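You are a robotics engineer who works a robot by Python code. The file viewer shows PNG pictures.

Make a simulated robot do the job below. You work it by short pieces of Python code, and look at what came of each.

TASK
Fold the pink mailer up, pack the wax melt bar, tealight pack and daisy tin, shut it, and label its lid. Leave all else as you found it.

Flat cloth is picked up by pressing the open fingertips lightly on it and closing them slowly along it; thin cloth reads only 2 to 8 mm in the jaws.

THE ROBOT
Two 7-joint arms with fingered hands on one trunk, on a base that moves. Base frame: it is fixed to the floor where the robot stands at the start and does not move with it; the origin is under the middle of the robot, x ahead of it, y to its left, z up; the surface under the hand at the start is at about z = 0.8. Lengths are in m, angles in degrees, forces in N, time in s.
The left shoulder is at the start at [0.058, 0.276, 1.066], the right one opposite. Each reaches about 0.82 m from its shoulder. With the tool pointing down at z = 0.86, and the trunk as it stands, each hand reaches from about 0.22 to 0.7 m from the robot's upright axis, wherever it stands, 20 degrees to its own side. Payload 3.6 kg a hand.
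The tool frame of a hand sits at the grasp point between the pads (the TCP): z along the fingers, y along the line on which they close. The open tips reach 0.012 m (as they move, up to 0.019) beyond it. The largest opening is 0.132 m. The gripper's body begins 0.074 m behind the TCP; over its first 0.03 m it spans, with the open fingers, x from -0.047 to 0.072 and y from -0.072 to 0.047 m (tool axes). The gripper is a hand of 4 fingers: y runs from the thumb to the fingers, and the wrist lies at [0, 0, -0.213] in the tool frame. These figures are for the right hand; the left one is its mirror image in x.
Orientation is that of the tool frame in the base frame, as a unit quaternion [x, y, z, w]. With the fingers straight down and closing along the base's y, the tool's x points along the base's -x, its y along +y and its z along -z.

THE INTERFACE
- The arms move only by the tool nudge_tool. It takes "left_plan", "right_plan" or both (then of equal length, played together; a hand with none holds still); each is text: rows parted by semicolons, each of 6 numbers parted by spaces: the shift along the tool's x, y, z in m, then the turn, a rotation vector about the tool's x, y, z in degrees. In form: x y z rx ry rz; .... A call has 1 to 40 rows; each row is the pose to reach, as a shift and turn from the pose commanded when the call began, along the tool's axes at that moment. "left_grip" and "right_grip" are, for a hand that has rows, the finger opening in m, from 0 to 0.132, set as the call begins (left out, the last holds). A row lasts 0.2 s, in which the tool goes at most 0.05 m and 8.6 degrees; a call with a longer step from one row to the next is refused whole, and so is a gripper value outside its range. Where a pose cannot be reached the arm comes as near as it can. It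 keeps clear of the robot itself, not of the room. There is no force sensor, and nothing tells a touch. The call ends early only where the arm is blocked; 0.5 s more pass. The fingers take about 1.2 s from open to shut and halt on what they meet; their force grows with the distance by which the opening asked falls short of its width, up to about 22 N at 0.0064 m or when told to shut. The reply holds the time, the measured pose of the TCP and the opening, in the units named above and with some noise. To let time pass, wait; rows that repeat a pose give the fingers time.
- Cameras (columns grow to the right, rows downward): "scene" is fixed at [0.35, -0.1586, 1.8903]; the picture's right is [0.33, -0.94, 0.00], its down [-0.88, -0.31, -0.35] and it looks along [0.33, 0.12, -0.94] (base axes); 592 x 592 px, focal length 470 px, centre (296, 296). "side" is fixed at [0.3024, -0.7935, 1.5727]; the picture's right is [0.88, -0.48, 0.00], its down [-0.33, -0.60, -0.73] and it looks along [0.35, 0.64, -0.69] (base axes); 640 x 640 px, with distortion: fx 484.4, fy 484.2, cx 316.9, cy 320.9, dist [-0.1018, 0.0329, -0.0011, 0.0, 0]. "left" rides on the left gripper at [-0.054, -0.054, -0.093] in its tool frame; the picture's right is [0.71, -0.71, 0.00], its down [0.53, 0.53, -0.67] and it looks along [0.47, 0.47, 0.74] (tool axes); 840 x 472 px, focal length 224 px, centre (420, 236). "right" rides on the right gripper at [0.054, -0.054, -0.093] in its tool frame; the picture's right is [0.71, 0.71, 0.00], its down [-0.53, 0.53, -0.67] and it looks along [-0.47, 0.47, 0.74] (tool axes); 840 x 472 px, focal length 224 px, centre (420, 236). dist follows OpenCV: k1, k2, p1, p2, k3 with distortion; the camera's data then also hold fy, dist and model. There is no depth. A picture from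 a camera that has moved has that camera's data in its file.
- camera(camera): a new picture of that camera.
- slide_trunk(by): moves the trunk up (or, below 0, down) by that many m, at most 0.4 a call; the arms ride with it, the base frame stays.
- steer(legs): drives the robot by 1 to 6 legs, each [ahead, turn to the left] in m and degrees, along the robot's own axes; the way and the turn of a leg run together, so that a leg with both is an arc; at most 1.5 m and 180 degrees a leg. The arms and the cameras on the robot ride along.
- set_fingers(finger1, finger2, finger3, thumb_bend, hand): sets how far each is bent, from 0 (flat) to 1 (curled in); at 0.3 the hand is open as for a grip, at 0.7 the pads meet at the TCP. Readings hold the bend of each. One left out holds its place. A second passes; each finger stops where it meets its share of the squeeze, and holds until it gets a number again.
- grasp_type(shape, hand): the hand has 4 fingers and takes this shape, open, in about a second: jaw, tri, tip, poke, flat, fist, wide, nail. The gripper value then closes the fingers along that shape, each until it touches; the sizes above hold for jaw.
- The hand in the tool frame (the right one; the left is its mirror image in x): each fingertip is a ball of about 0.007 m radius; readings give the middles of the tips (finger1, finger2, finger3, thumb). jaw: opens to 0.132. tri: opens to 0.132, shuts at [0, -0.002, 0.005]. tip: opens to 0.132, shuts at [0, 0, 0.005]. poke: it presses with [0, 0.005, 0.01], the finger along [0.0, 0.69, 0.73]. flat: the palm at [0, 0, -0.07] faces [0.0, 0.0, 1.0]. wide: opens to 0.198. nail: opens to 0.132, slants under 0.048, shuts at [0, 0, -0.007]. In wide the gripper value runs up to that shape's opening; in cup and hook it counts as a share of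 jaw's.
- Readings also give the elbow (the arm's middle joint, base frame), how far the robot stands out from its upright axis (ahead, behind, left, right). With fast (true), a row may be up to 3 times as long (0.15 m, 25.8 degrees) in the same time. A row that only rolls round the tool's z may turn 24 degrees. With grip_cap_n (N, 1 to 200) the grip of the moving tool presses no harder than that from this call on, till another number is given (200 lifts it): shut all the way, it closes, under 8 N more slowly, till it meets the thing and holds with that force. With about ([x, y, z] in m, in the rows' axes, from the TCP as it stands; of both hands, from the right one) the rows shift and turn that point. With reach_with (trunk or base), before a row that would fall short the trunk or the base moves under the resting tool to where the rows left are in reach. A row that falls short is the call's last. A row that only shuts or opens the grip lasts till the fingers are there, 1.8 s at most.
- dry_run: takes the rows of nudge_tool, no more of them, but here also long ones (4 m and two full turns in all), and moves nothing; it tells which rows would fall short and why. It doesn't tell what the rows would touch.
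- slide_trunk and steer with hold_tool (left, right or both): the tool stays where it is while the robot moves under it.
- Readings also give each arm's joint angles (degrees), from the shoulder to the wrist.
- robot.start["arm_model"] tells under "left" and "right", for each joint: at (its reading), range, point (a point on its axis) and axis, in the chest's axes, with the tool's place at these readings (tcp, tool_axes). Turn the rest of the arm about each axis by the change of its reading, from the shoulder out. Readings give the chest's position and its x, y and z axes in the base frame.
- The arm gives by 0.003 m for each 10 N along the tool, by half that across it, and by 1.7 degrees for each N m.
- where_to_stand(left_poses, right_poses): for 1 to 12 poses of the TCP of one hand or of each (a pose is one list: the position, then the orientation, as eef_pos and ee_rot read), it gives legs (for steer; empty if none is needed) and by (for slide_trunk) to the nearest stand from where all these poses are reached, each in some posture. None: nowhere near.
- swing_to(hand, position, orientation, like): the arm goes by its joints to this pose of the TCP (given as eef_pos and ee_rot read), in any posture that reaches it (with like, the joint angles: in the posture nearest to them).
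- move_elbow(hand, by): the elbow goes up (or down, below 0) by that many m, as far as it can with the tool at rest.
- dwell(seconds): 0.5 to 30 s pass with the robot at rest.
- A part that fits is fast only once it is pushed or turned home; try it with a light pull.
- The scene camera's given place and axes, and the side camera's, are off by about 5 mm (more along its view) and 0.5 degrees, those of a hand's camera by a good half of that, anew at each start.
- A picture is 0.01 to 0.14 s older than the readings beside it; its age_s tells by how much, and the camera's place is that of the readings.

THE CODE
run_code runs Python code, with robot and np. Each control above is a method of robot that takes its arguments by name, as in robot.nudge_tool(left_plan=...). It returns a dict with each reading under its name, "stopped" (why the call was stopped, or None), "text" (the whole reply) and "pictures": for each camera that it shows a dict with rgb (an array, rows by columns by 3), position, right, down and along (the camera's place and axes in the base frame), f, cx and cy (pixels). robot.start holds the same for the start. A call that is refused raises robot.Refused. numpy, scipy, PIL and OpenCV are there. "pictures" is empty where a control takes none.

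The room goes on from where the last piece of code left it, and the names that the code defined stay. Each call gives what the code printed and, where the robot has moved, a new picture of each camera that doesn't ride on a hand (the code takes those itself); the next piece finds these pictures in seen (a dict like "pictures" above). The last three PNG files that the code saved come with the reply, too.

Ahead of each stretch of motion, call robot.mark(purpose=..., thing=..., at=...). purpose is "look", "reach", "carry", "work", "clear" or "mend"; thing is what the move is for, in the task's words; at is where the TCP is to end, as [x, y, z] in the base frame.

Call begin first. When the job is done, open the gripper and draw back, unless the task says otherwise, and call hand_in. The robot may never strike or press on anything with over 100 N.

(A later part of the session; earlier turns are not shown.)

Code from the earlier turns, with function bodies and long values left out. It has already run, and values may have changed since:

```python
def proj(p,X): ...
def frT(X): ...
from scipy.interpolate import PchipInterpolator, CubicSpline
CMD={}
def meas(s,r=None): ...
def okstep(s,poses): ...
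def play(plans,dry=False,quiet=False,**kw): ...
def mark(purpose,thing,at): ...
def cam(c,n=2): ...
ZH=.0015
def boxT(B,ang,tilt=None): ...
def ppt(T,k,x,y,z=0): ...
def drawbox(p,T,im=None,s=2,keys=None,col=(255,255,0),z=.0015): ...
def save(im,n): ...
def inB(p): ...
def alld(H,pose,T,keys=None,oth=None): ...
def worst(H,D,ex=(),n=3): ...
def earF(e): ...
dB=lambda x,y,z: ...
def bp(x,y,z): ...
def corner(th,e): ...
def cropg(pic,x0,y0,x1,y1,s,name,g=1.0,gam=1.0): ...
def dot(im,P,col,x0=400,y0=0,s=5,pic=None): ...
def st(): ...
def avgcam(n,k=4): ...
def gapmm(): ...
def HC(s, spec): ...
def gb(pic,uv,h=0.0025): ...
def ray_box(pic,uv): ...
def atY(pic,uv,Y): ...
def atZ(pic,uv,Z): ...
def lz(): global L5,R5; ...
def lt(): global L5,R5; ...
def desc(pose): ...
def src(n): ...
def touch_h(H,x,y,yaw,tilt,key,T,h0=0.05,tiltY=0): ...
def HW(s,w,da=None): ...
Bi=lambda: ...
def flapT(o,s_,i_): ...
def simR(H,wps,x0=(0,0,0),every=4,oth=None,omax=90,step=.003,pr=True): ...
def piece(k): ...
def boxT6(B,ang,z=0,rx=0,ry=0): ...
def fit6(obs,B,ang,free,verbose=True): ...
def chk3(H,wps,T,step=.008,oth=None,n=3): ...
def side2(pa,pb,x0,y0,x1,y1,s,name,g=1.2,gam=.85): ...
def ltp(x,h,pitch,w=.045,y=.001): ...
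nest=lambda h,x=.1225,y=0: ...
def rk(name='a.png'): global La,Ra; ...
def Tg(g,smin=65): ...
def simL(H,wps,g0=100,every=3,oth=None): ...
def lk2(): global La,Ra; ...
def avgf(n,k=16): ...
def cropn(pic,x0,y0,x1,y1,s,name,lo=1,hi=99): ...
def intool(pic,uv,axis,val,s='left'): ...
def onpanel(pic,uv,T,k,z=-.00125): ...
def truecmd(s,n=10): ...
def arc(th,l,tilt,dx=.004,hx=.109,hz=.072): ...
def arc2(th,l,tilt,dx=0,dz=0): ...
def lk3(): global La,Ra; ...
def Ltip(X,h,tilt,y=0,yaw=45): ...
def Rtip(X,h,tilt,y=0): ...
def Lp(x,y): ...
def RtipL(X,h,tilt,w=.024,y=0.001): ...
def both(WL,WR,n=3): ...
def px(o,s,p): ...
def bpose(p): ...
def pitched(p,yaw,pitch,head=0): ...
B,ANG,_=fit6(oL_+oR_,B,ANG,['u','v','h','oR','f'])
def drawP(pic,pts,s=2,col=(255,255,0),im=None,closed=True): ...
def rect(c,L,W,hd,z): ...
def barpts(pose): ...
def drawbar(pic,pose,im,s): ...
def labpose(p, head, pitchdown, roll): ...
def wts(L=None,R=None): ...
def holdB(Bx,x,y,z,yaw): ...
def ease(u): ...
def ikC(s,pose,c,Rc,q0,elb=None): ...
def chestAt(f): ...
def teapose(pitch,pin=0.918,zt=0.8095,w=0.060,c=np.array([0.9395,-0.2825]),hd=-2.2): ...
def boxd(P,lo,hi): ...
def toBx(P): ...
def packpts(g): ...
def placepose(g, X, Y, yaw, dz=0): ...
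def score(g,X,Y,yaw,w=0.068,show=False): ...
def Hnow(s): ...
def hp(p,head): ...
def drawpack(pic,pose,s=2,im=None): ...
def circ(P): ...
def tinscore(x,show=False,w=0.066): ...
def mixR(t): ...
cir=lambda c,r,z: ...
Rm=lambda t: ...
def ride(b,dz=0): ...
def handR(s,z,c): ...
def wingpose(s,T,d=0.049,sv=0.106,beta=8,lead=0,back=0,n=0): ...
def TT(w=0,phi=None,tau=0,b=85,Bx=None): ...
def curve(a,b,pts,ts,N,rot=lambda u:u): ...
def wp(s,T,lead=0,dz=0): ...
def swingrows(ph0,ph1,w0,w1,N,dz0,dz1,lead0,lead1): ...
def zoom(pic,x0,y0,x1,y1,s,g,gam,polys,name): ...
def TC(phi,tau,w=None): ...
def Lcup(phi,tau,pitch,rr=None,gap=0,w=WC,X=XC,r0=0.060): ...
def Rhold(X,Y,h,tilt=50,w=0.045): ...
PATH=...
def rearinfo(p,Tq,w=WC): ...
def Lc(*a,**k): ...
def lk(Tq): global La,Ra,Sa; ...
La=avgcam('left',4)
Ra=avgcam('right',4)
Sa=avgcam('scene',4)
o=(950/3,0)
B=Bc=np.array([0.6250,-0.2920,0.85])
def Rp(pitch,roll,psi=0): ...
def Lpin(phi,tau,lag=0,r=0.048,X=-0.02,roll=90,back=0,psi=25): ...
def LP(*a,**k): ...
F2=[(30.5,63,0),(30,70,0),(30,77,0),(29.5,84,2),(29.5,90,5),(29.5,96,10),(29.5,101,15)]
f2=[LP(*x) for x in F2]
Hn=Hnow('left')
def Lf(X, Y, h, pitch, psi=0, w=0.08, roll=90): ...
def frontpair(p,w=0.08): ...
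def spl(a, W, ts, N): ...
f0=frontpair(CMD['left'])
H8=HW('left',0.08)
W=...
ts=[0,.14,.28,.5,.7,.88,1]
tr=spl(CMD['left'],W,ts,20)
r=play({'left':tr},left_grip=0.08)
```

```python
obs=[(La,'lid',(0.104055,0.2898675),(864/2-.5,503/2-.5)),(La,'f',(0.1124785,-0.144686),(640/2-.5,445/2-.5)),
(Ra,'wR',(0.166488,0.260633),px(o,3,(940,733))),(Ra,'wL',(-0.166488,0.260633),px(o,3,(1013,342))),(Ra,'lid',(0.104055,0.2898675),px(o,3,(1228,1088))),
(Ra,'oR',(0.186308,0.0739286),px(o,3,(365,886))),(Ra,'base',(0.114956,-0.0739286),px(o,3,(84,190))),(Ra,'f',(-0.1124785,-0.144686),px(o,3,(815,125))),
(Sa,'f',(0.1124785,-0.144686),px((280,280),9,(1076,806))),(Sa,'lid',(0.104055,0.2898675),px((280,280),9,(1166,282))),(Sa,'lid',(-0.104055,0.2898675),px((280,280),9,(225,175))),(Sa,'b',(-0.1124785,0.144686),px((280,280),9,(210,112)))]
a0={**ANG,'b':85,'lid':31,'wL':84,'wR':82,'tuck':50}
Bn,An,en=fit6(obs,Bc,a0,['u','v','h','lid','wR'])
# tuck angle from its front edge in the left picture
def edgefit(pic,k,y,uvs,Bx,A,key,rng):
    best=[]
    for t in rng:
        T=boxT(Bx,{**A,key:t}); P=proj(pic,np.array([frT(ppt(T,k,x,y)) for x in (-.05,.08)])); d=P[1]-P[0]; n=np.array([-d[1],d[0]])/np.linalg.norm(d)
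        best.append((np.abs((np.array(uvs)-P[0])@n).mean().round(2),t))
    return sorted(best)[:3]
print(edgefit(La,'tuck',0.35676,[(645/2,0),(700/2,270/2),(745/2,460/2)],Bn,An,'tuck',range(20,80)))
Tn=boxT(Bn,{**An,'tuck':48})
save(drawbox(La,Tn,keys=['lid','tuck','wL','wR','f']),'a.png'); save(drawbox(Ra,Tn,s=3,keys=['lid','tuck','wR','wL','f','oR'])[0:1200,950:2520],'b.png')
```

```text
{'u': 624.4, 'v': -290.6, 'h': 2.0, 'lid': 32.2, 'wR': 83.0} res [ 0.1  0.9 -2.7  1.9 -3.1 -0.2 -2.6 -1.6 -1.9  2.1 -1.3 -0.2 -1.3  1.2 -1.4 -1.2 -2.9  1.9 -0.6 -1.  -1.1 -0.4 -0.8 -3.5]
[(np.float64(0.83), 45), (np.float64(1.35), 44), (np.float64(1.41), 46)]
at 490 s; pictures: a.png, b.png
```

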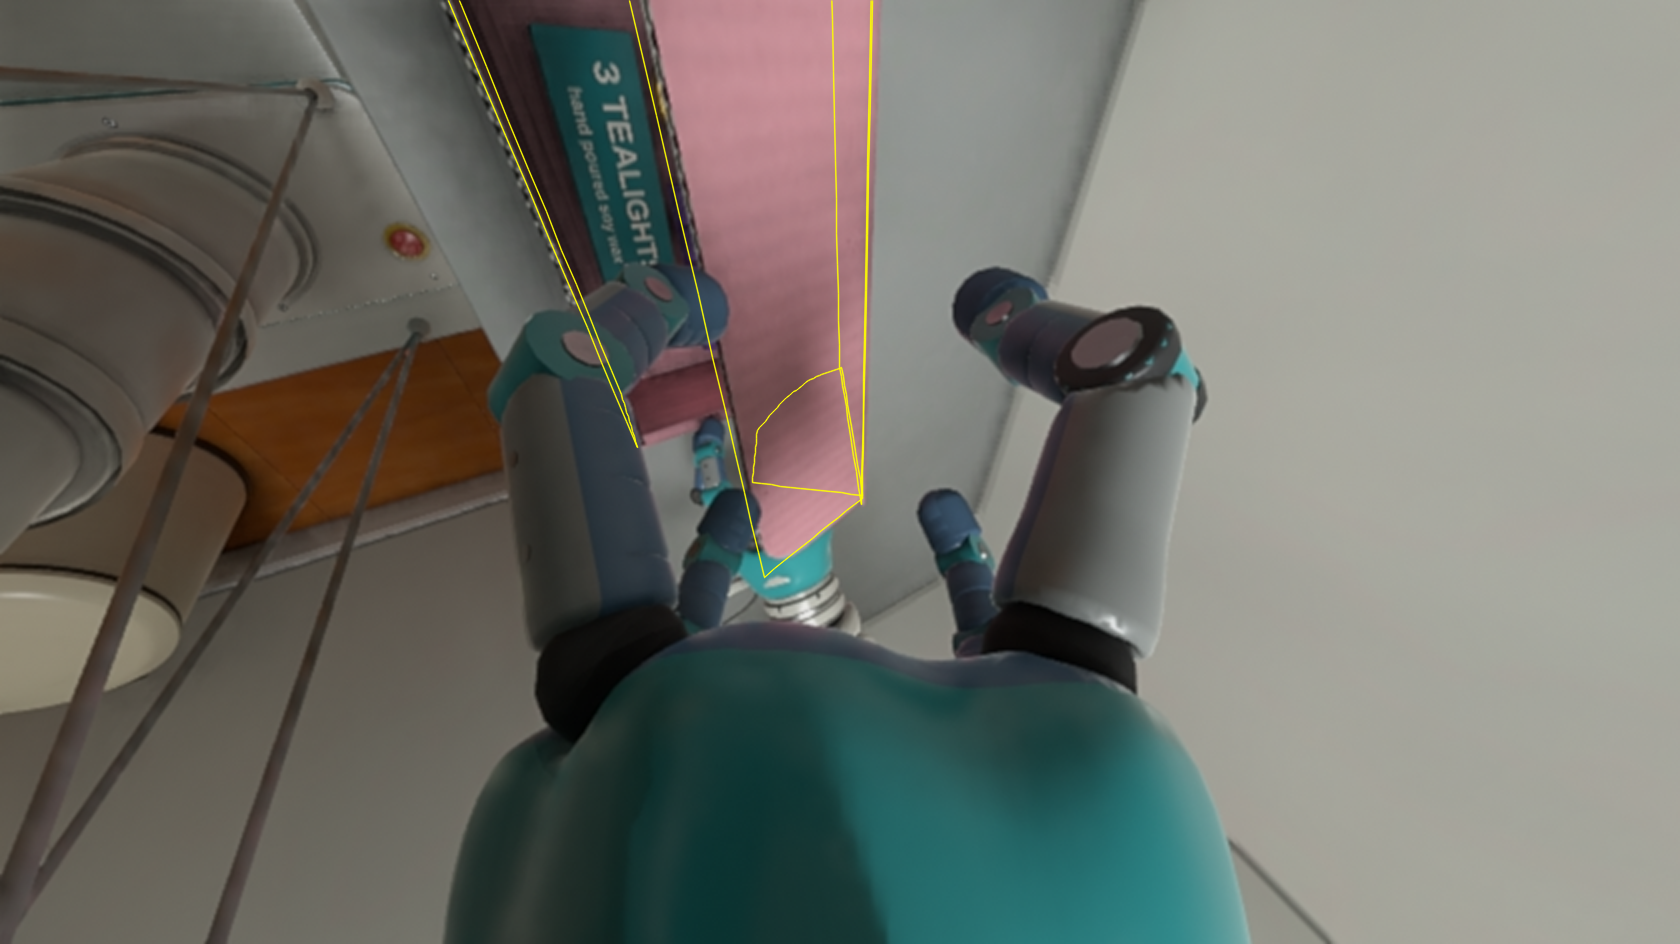

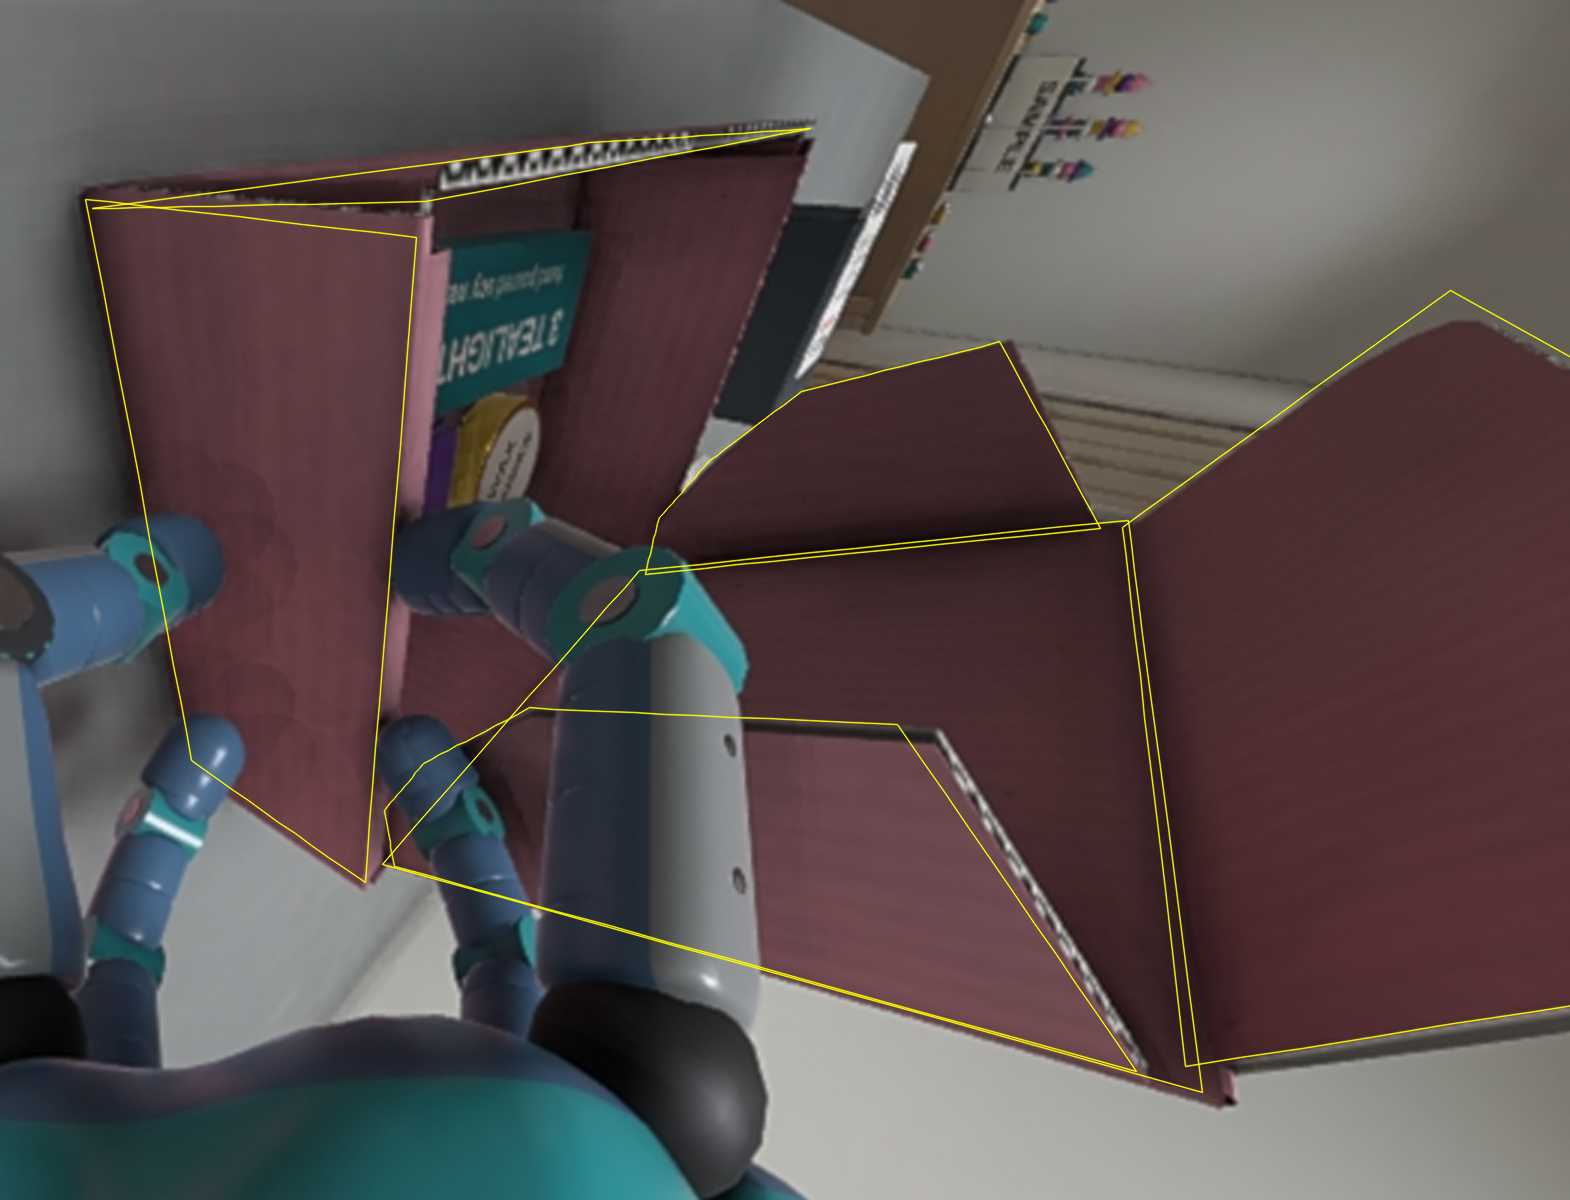

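```python
B=Bc=np.array([0.6243,-0.2910,1.7])
OL=np.array([0.0015,0.001,-0.002])
def cup(phi,tau,pitch=30,gap=0,X=0.0,r0=0.057,rr=None,w=0.08):
    if rr is None: rr=r0-0.007*np.radians(phi+tau-72-(pitch-30))
    P=inB(ppt(TC(phi,tau),'tuck',X,0.2898675+rr,-(ZH+0.0068+gap))); p=Lf(*P,pitch,0,w); return (p[0]+OL,p[1])
def pairs(p,Tq,w=0.08):
    z=p[1][:,2]; f=np.cross(dB(1,0,0),z); f/=np.linalg.norm(f); f=-f if f@dB(0,-1,-1)<0 else f; d=(w/2+.007)/np.sqrt(2)
    F=p[0]+.005*z+f*d; Rr=p[0]+.005*z-f*d
    L=(np.linalg.inv(Tq['lid'])@np.r_[Rr,1])[:3]; K=(np.linalg.inv(Tq['tuck'])@np.r_[F,1])[:3]
    return 'front',inB(F)[1:].round(4),'r %.4f gap %.4f'%(K[1]-.2898675,-K[2]-.0068),'rear',inB(Rr)[1:].round(4),'s %.4f gap %.4f'%(L[1]-.144686,-L[2]-.0068)
P1=[(27,45),(27.5,52),(28,59),(29.5,66),(33,72),(37,77),(41.5,81),(46,85),(50.5,88.5),(55,92)]
P2=[(58.5,96),(61,100),(63,102),(65,102),(67.5,101)]
c0=[cup(27,45,31.5,gap=0.009,X=0.003,rr=0.064),cup(27,45,31,gap=0.005,X=0.002,rr=0.058)]
c1=[cup(*x) for x in P1]; c2=[cup(*x,pitch=pt) for x,pt in zip(P2,(30.5,31,31.5,33,35))]
print(pairs(meas('left'),TC(27,45)))
for x,p in zip([(27,45)]*2+P1+P2,c0+c1+c2):
    q=(p[0]-OL,p[1]); Tq=TC(*x); print(x,*pairs(q,Tq),'tip',inB(ppt(Tq,'tuck',0,.35676))[1:].round(4),worst(H8,alld(H8,q,Tq,keys=['f','tuck','lid'],oth=(Hnow('right'),meas('right'))),ex=[(k+e,pn) for k in('f1','f2','f3','th') for e in('tip','d') for pn in('tuck','lid')],n=2))
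print(okstep('left',c0+c1+c2)); r=play({'left':c0+c1+c2},dry=True)
```

```text
('front', array([-0.0581,  0.2321]), 'r 0.0783 gap -0.0013', 'rear', array([-0.0016,  0.2672]), 's 0.2110 gap 0.0075')
(27, 45) front [-0.0413  0.2376] r 0.0640 gap 0.0090 rear [0.0153 0.2723] s 0.2079 gap 0.0249 tip [-0.0494  0.222 ] [(16, 'f2m', 'tuck'), (73, 'f2m', 'lid')]
(27, 45) front [-0.0369  0.2319] r 0.0580 gap 0.0050 rear [0.0201 0.2662] s 0.2002 gap 0.0264 tip [-0.0494  0.222 ] [(10, 'f2m', 'tuck'), (66, 'f1m', 'lid')]
(27, 45) front [-0.0375  0.2269] r 0.0570 gap 0.0000 rear [0.0201 0.2601] s 0.1948 gap 0.0236 tip [-0.0494  0.222 ] [(5, 'f2m', 'tuck'), (64, 'f2m', 'lid')]
(27.5, 52) front [-0.0406  0.2191] r 0.0561 gap -0.0000 rear [0.017  0.2524] s 0.1891 gap 0.0190 tip [-0.0527  0.213 ] [(6, 'f1m', 'tuck'), (58, 'f3m', 'lid')]
(28, 59) front [-0.0427  0.2114] r 0.0552 gap -0.0000 rear [0.0148 0.2446] s 0.1830 gap 0.0151 tip [-0.0549  0.2037] [(8, 'f1m', 'tuck'), (51, 'thm', 'lid')]
(29.5, 66) front [-0.0461  0.2014] r 0.0541 gap 0.0000 rear [0.0115 0.2347] s 0.1754 gap 0.0121 tip [-0.058   0.1919] [(10, 'f2m', 'tuck'), (43, 'f3m', 'lid')]
(33, 72) front [-0.0523  0.1881] r 0.0530 gap -0.0000 rear [0.0053 0.2213] s 0.1660 gap 0.0103 tip [-0.0636  0.1764] [(11, 'f2m', 'tuck'), (34, 'thm', 'lid')]
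(37, 77) front [-0.058   0.1744] r 0.0519 gap -0.0000 rear [-0.0005  0.2077] s 0.1568 gap 0.0090 tip [-0.0684  0.1607] [(13, 'f2m', 'tuck'), (26, 'thm', 'lid')]
(41.5, 81) front [-0.0634  0.1604] r 0.0508 gap -0.0000 rear [-0.0059  0.1936] s 0.1481 gap 0.0079 tip [-0.0725  0.1448] [(14, 'f2m', 'tuck'), (20, 'thm', 'lid')]
(46, 85) front [-0.0674  0.1464] r 0.0498 gap 0.0000 rear [-0.0098  0.1797] s 0.1395 gap 0.0067 tip [-0.0748  0.129 ] [(14, 'f2m', 'tuck'), (16, 'thm', 'lid')]
(50.5, 88.5) front [-0.0702  0.1329] r 0.0488 gap 0.0000 rear [-0.0127  0.1662] s 0.1315 gap 0.0054 tip [-0.0758  0.1139] [(15, 'f2m', 'tuck'), (15, 'thm', 'lid')]
(55, 92) front [-0.0718  0.1197] r 0.0478 gap 0.0000 rear [-0.0143  0.1529] s 0.1237 gap 0.0038 tip [-0.0753  0.0992] [(14, 'thm', 'lid'), (15, 'f2m', 'tuck')]
(58.5, 96) front [-0.0714  0.109 ] r 0.0470 gap -0.0000 rear [-0.0141  0.1427] s 0.1173 gap 0.0028 tip [-0.0725  0.0875] [(14, 'f2m', 'tuck'), (14, 'f3m', 'lid')]
(61, 100) front [-0.0698  0.1013] r 0.0462 gap 0.0000 rear [-0.0128  0.1356] s 0.1121 gap 0.0023 tip [-0.0687  0.0791] [(14, 'f1m', 'tuck'), (14, 'f3m', 'lid')]
(63, 102) front [-0.0691  0.0958] r 0.0458 gap -0.0000 rear [-0.0125  0.1305] s 0.1090 gap 0.0018 tip [-0.0666  0.0733] [(13, 'f3m', 'lid'), (14, 'f2m', 'tuck')]
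(65, 102) front [-0.0699  0.0906] r 0.0458 gap 0.0000 rear [-0.0141  0.1268] s 0.1086 gap 0.0016 tip [-0.0665  0.0682] [(12, 'f1tip', 'f'), (13, 'thm', 'lid')]
(67.5, 101) front [-0.0713  0.0843] r 0.0458 gap -0.0000 rear [-0.0169  0.1224] s 0.1089 gap 0.0012 tip [-0.0674  0.062 ] [(6, 'f2tip', 'f'), (13, 'f3m', 'lid')]
True
dry: every row is in reach
left fingertips at the last pose, as now bent (base frame): [[0.592, -0.155, 0.884], [0.605, -0.219, 0.884], [0.658, -0.208, 0.922], [0.644, -0.143, 0.922]]
at 490 s; pictures: scene, side
```

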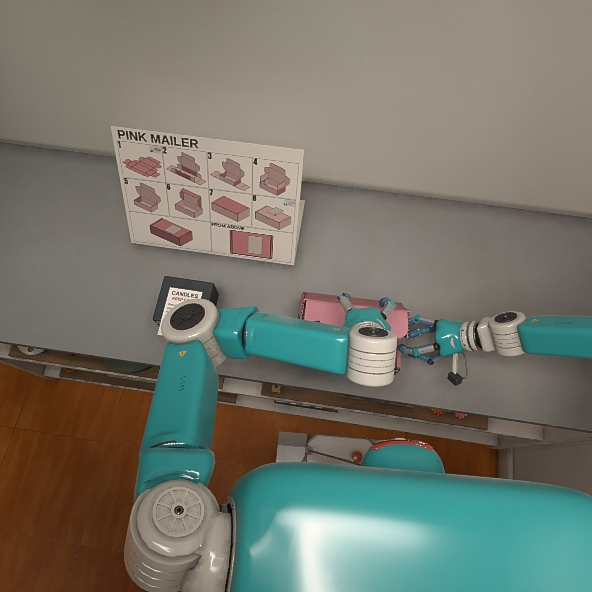

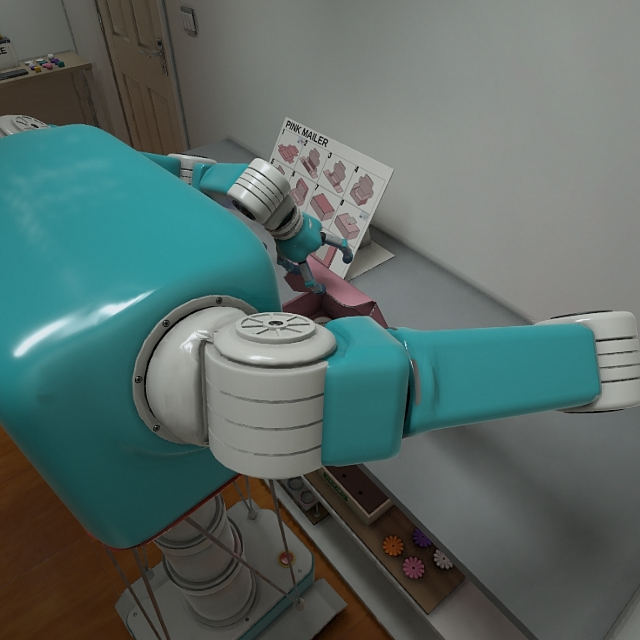

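```python
a1=Lf(0.004,-0.052,0.240,32); a2=Lf(0.003,-0.040,0.239,31.5)
seq=[(a1[0]+OL,a1[1]),(a2[0]+OL,a2[1]),c0[1]]+c1[:8]
assert okstep('left',seq)
mark('work','lid and tuck flap of the pink mailer',seq[-1][0])
r=play({'left':seq}); st(); print(pairs(meas('left'),TC(46,85))); lk(TC(46,85))
```

```text
TEXT ["left joints allow a turn about the tool's z of: [180.0, -180.0]"]
left p [ 0.5802 -0.2923  0.98  ] err mm [-4.5 -1.1 14.6] rot err [-0.4 -2.6  0.1] w 0.0819 q [58.5, 25.5, -76.3, 121.9, 29.3, -100.8, -38.1] elbow [ 0.493 -0.007  1.142]
R [ 0.1334 -0.0068  0.0695] f1 [ 0.1157 -0.0271  0.0813]  L [ 0.     -0.0441  0.18  ] [array([-0.0314, -0.0685,  0.1586]), array([ 0.0312, -0.0679,  0.1593]), array([ 0.0358, -0.0109,  0.196 ])]
('front', array([-0.0694,  0.1579]), 'r 0.0438 gap 0.0100', 'rear', array([-0.0134,  0.1937]), 's 0.1518 gap 0.0143')
at 494 s; pictures: scene, side, a.png, b.png, c.png
```

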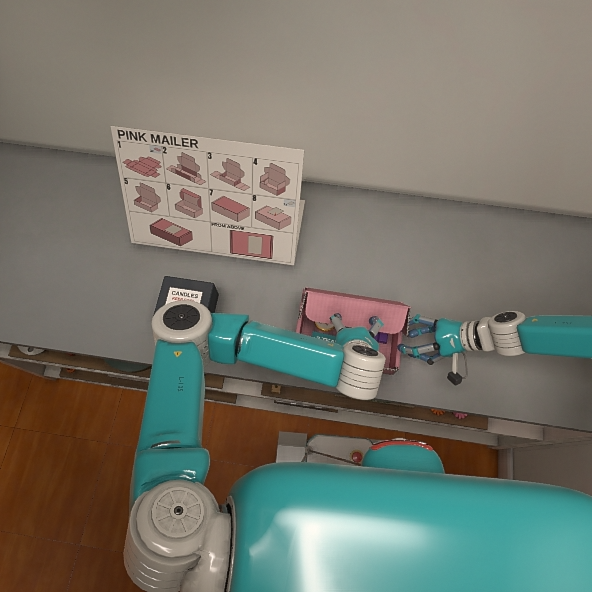

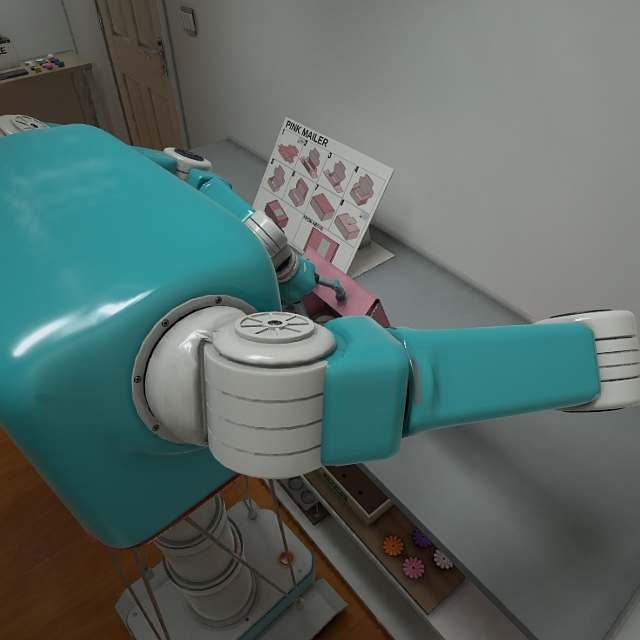

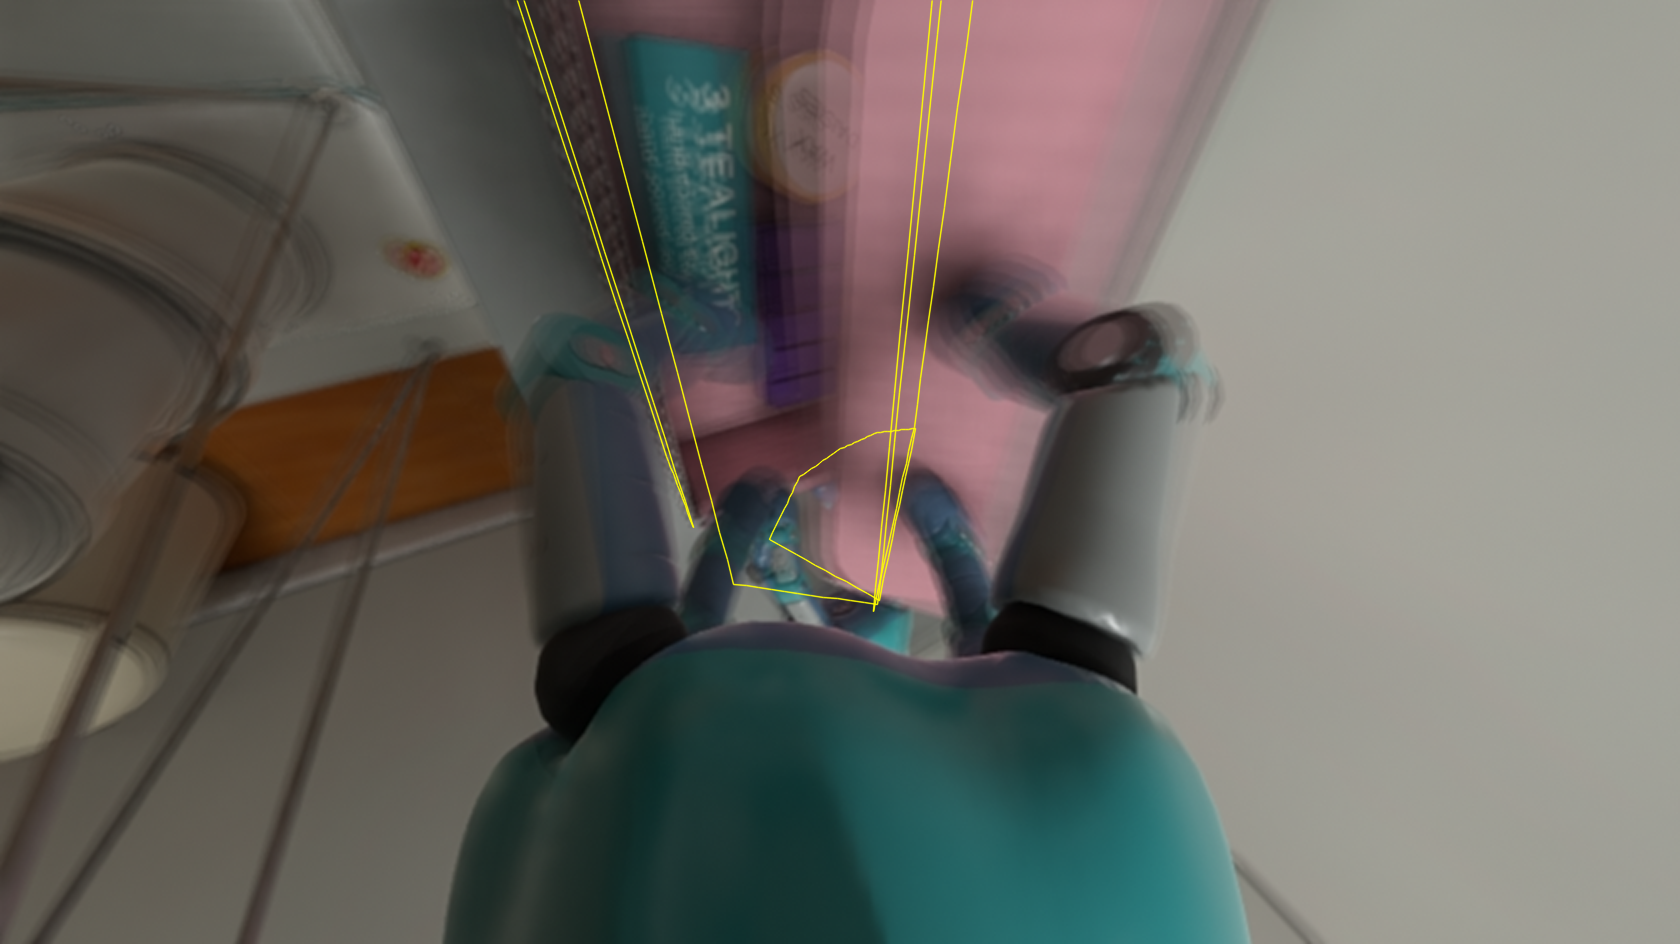

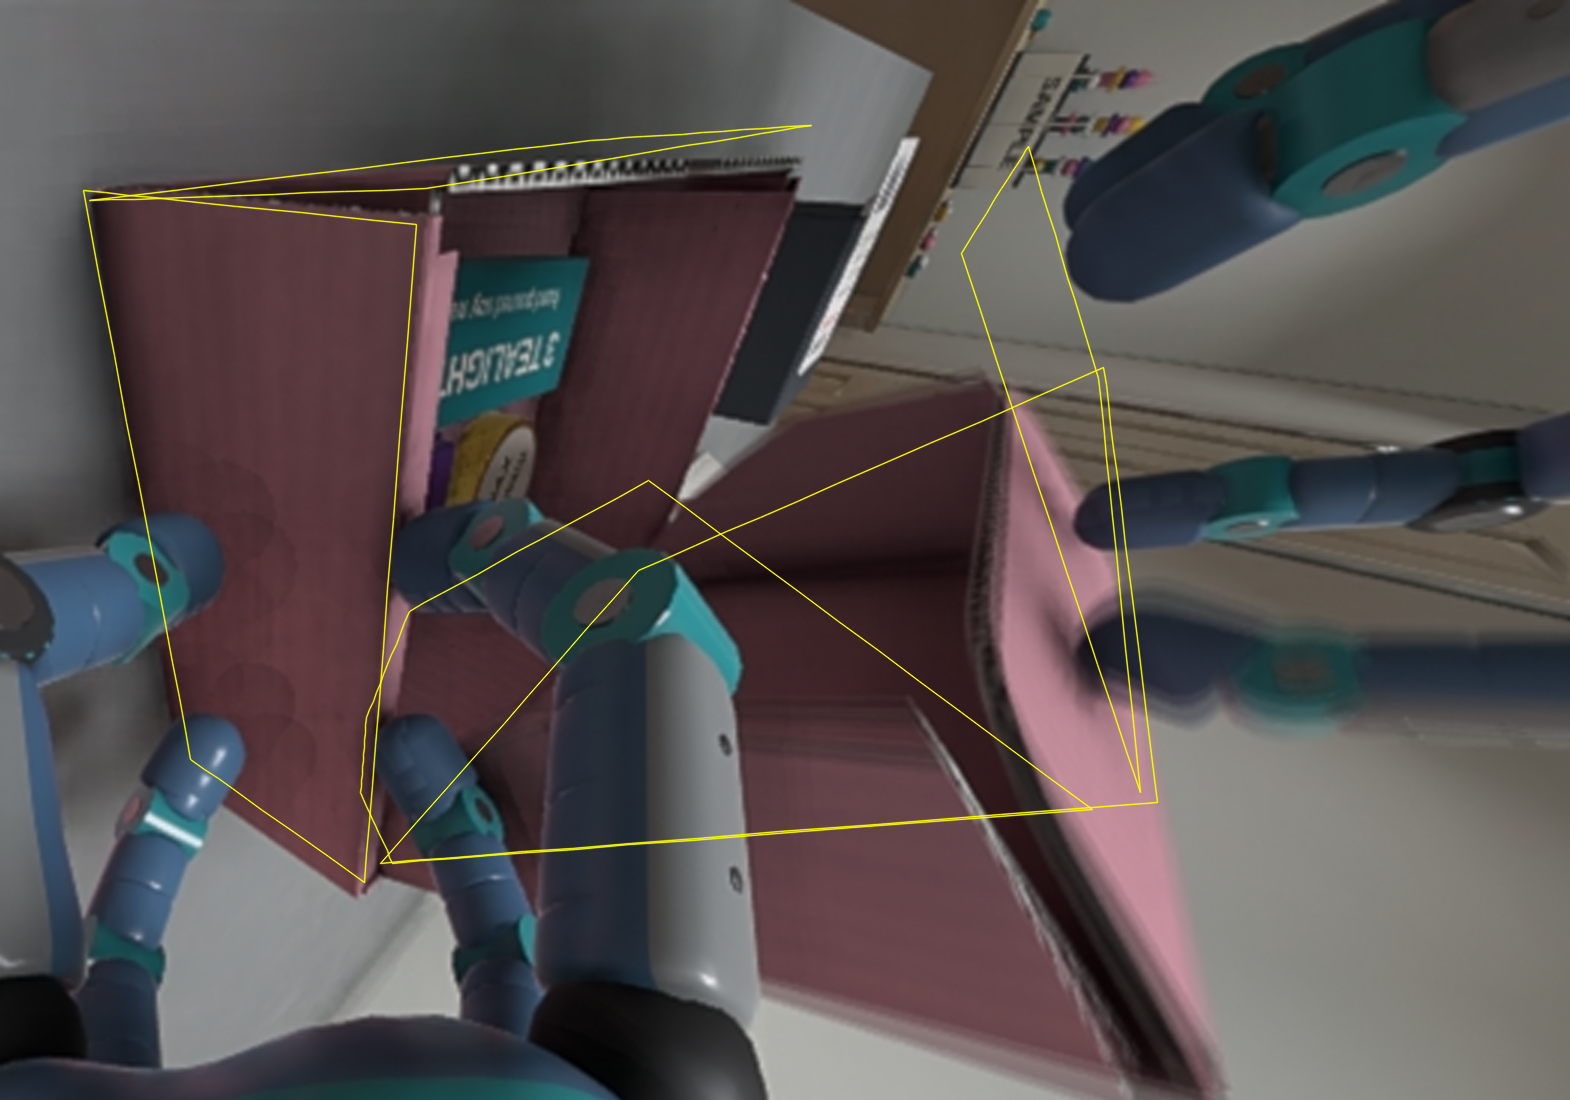

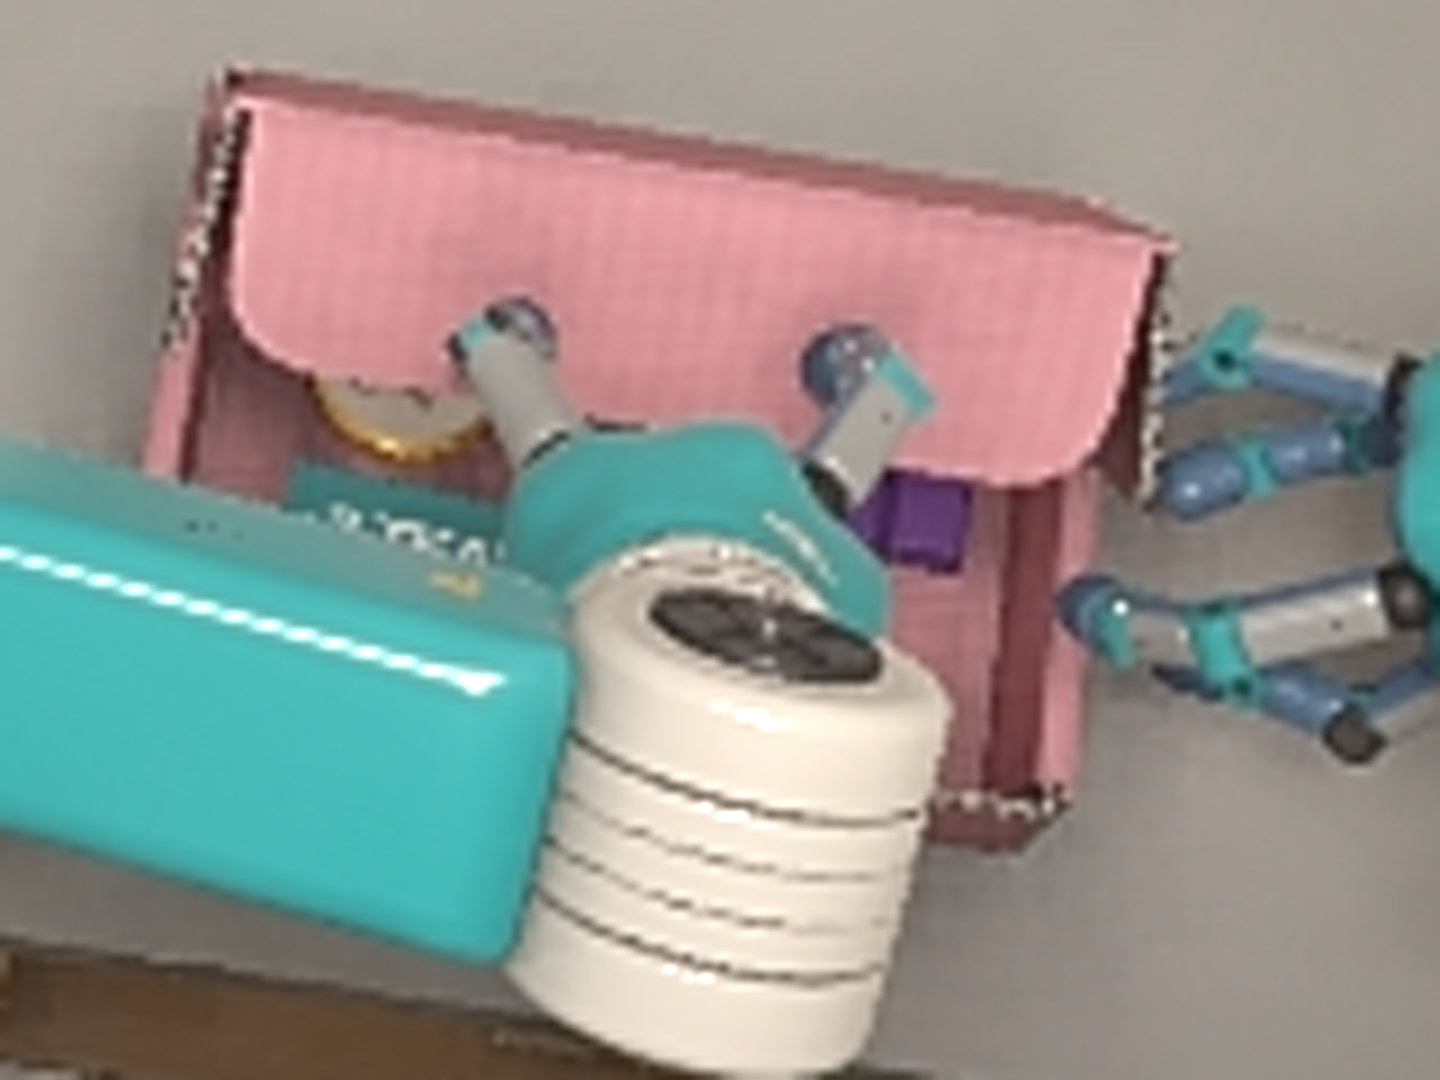

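```python
L1=cam('left'); R1=cam('right'); S1=cam('scene'); D1=cam('side')
cropg(R1,300,0,840,472,3,'a.png',1.3,.75); cropg(L1,150,0,700,400,3,'b.png',1.2,.8); cropg(S1,280,270,440,400,9,'c.png',1.1,.9)
print(L1.get('age_s'),R1.get('age_s'))
print(inB(truecmd('left')),inB(CMD['left'][0]))
```

```text
0.089 0.078
[ 0.0004 -0.0414  0.1655] [-0.001  -0.0396  0.1654]
at 494 s; pictures: scene, side, a.png, b.png, c.png
```

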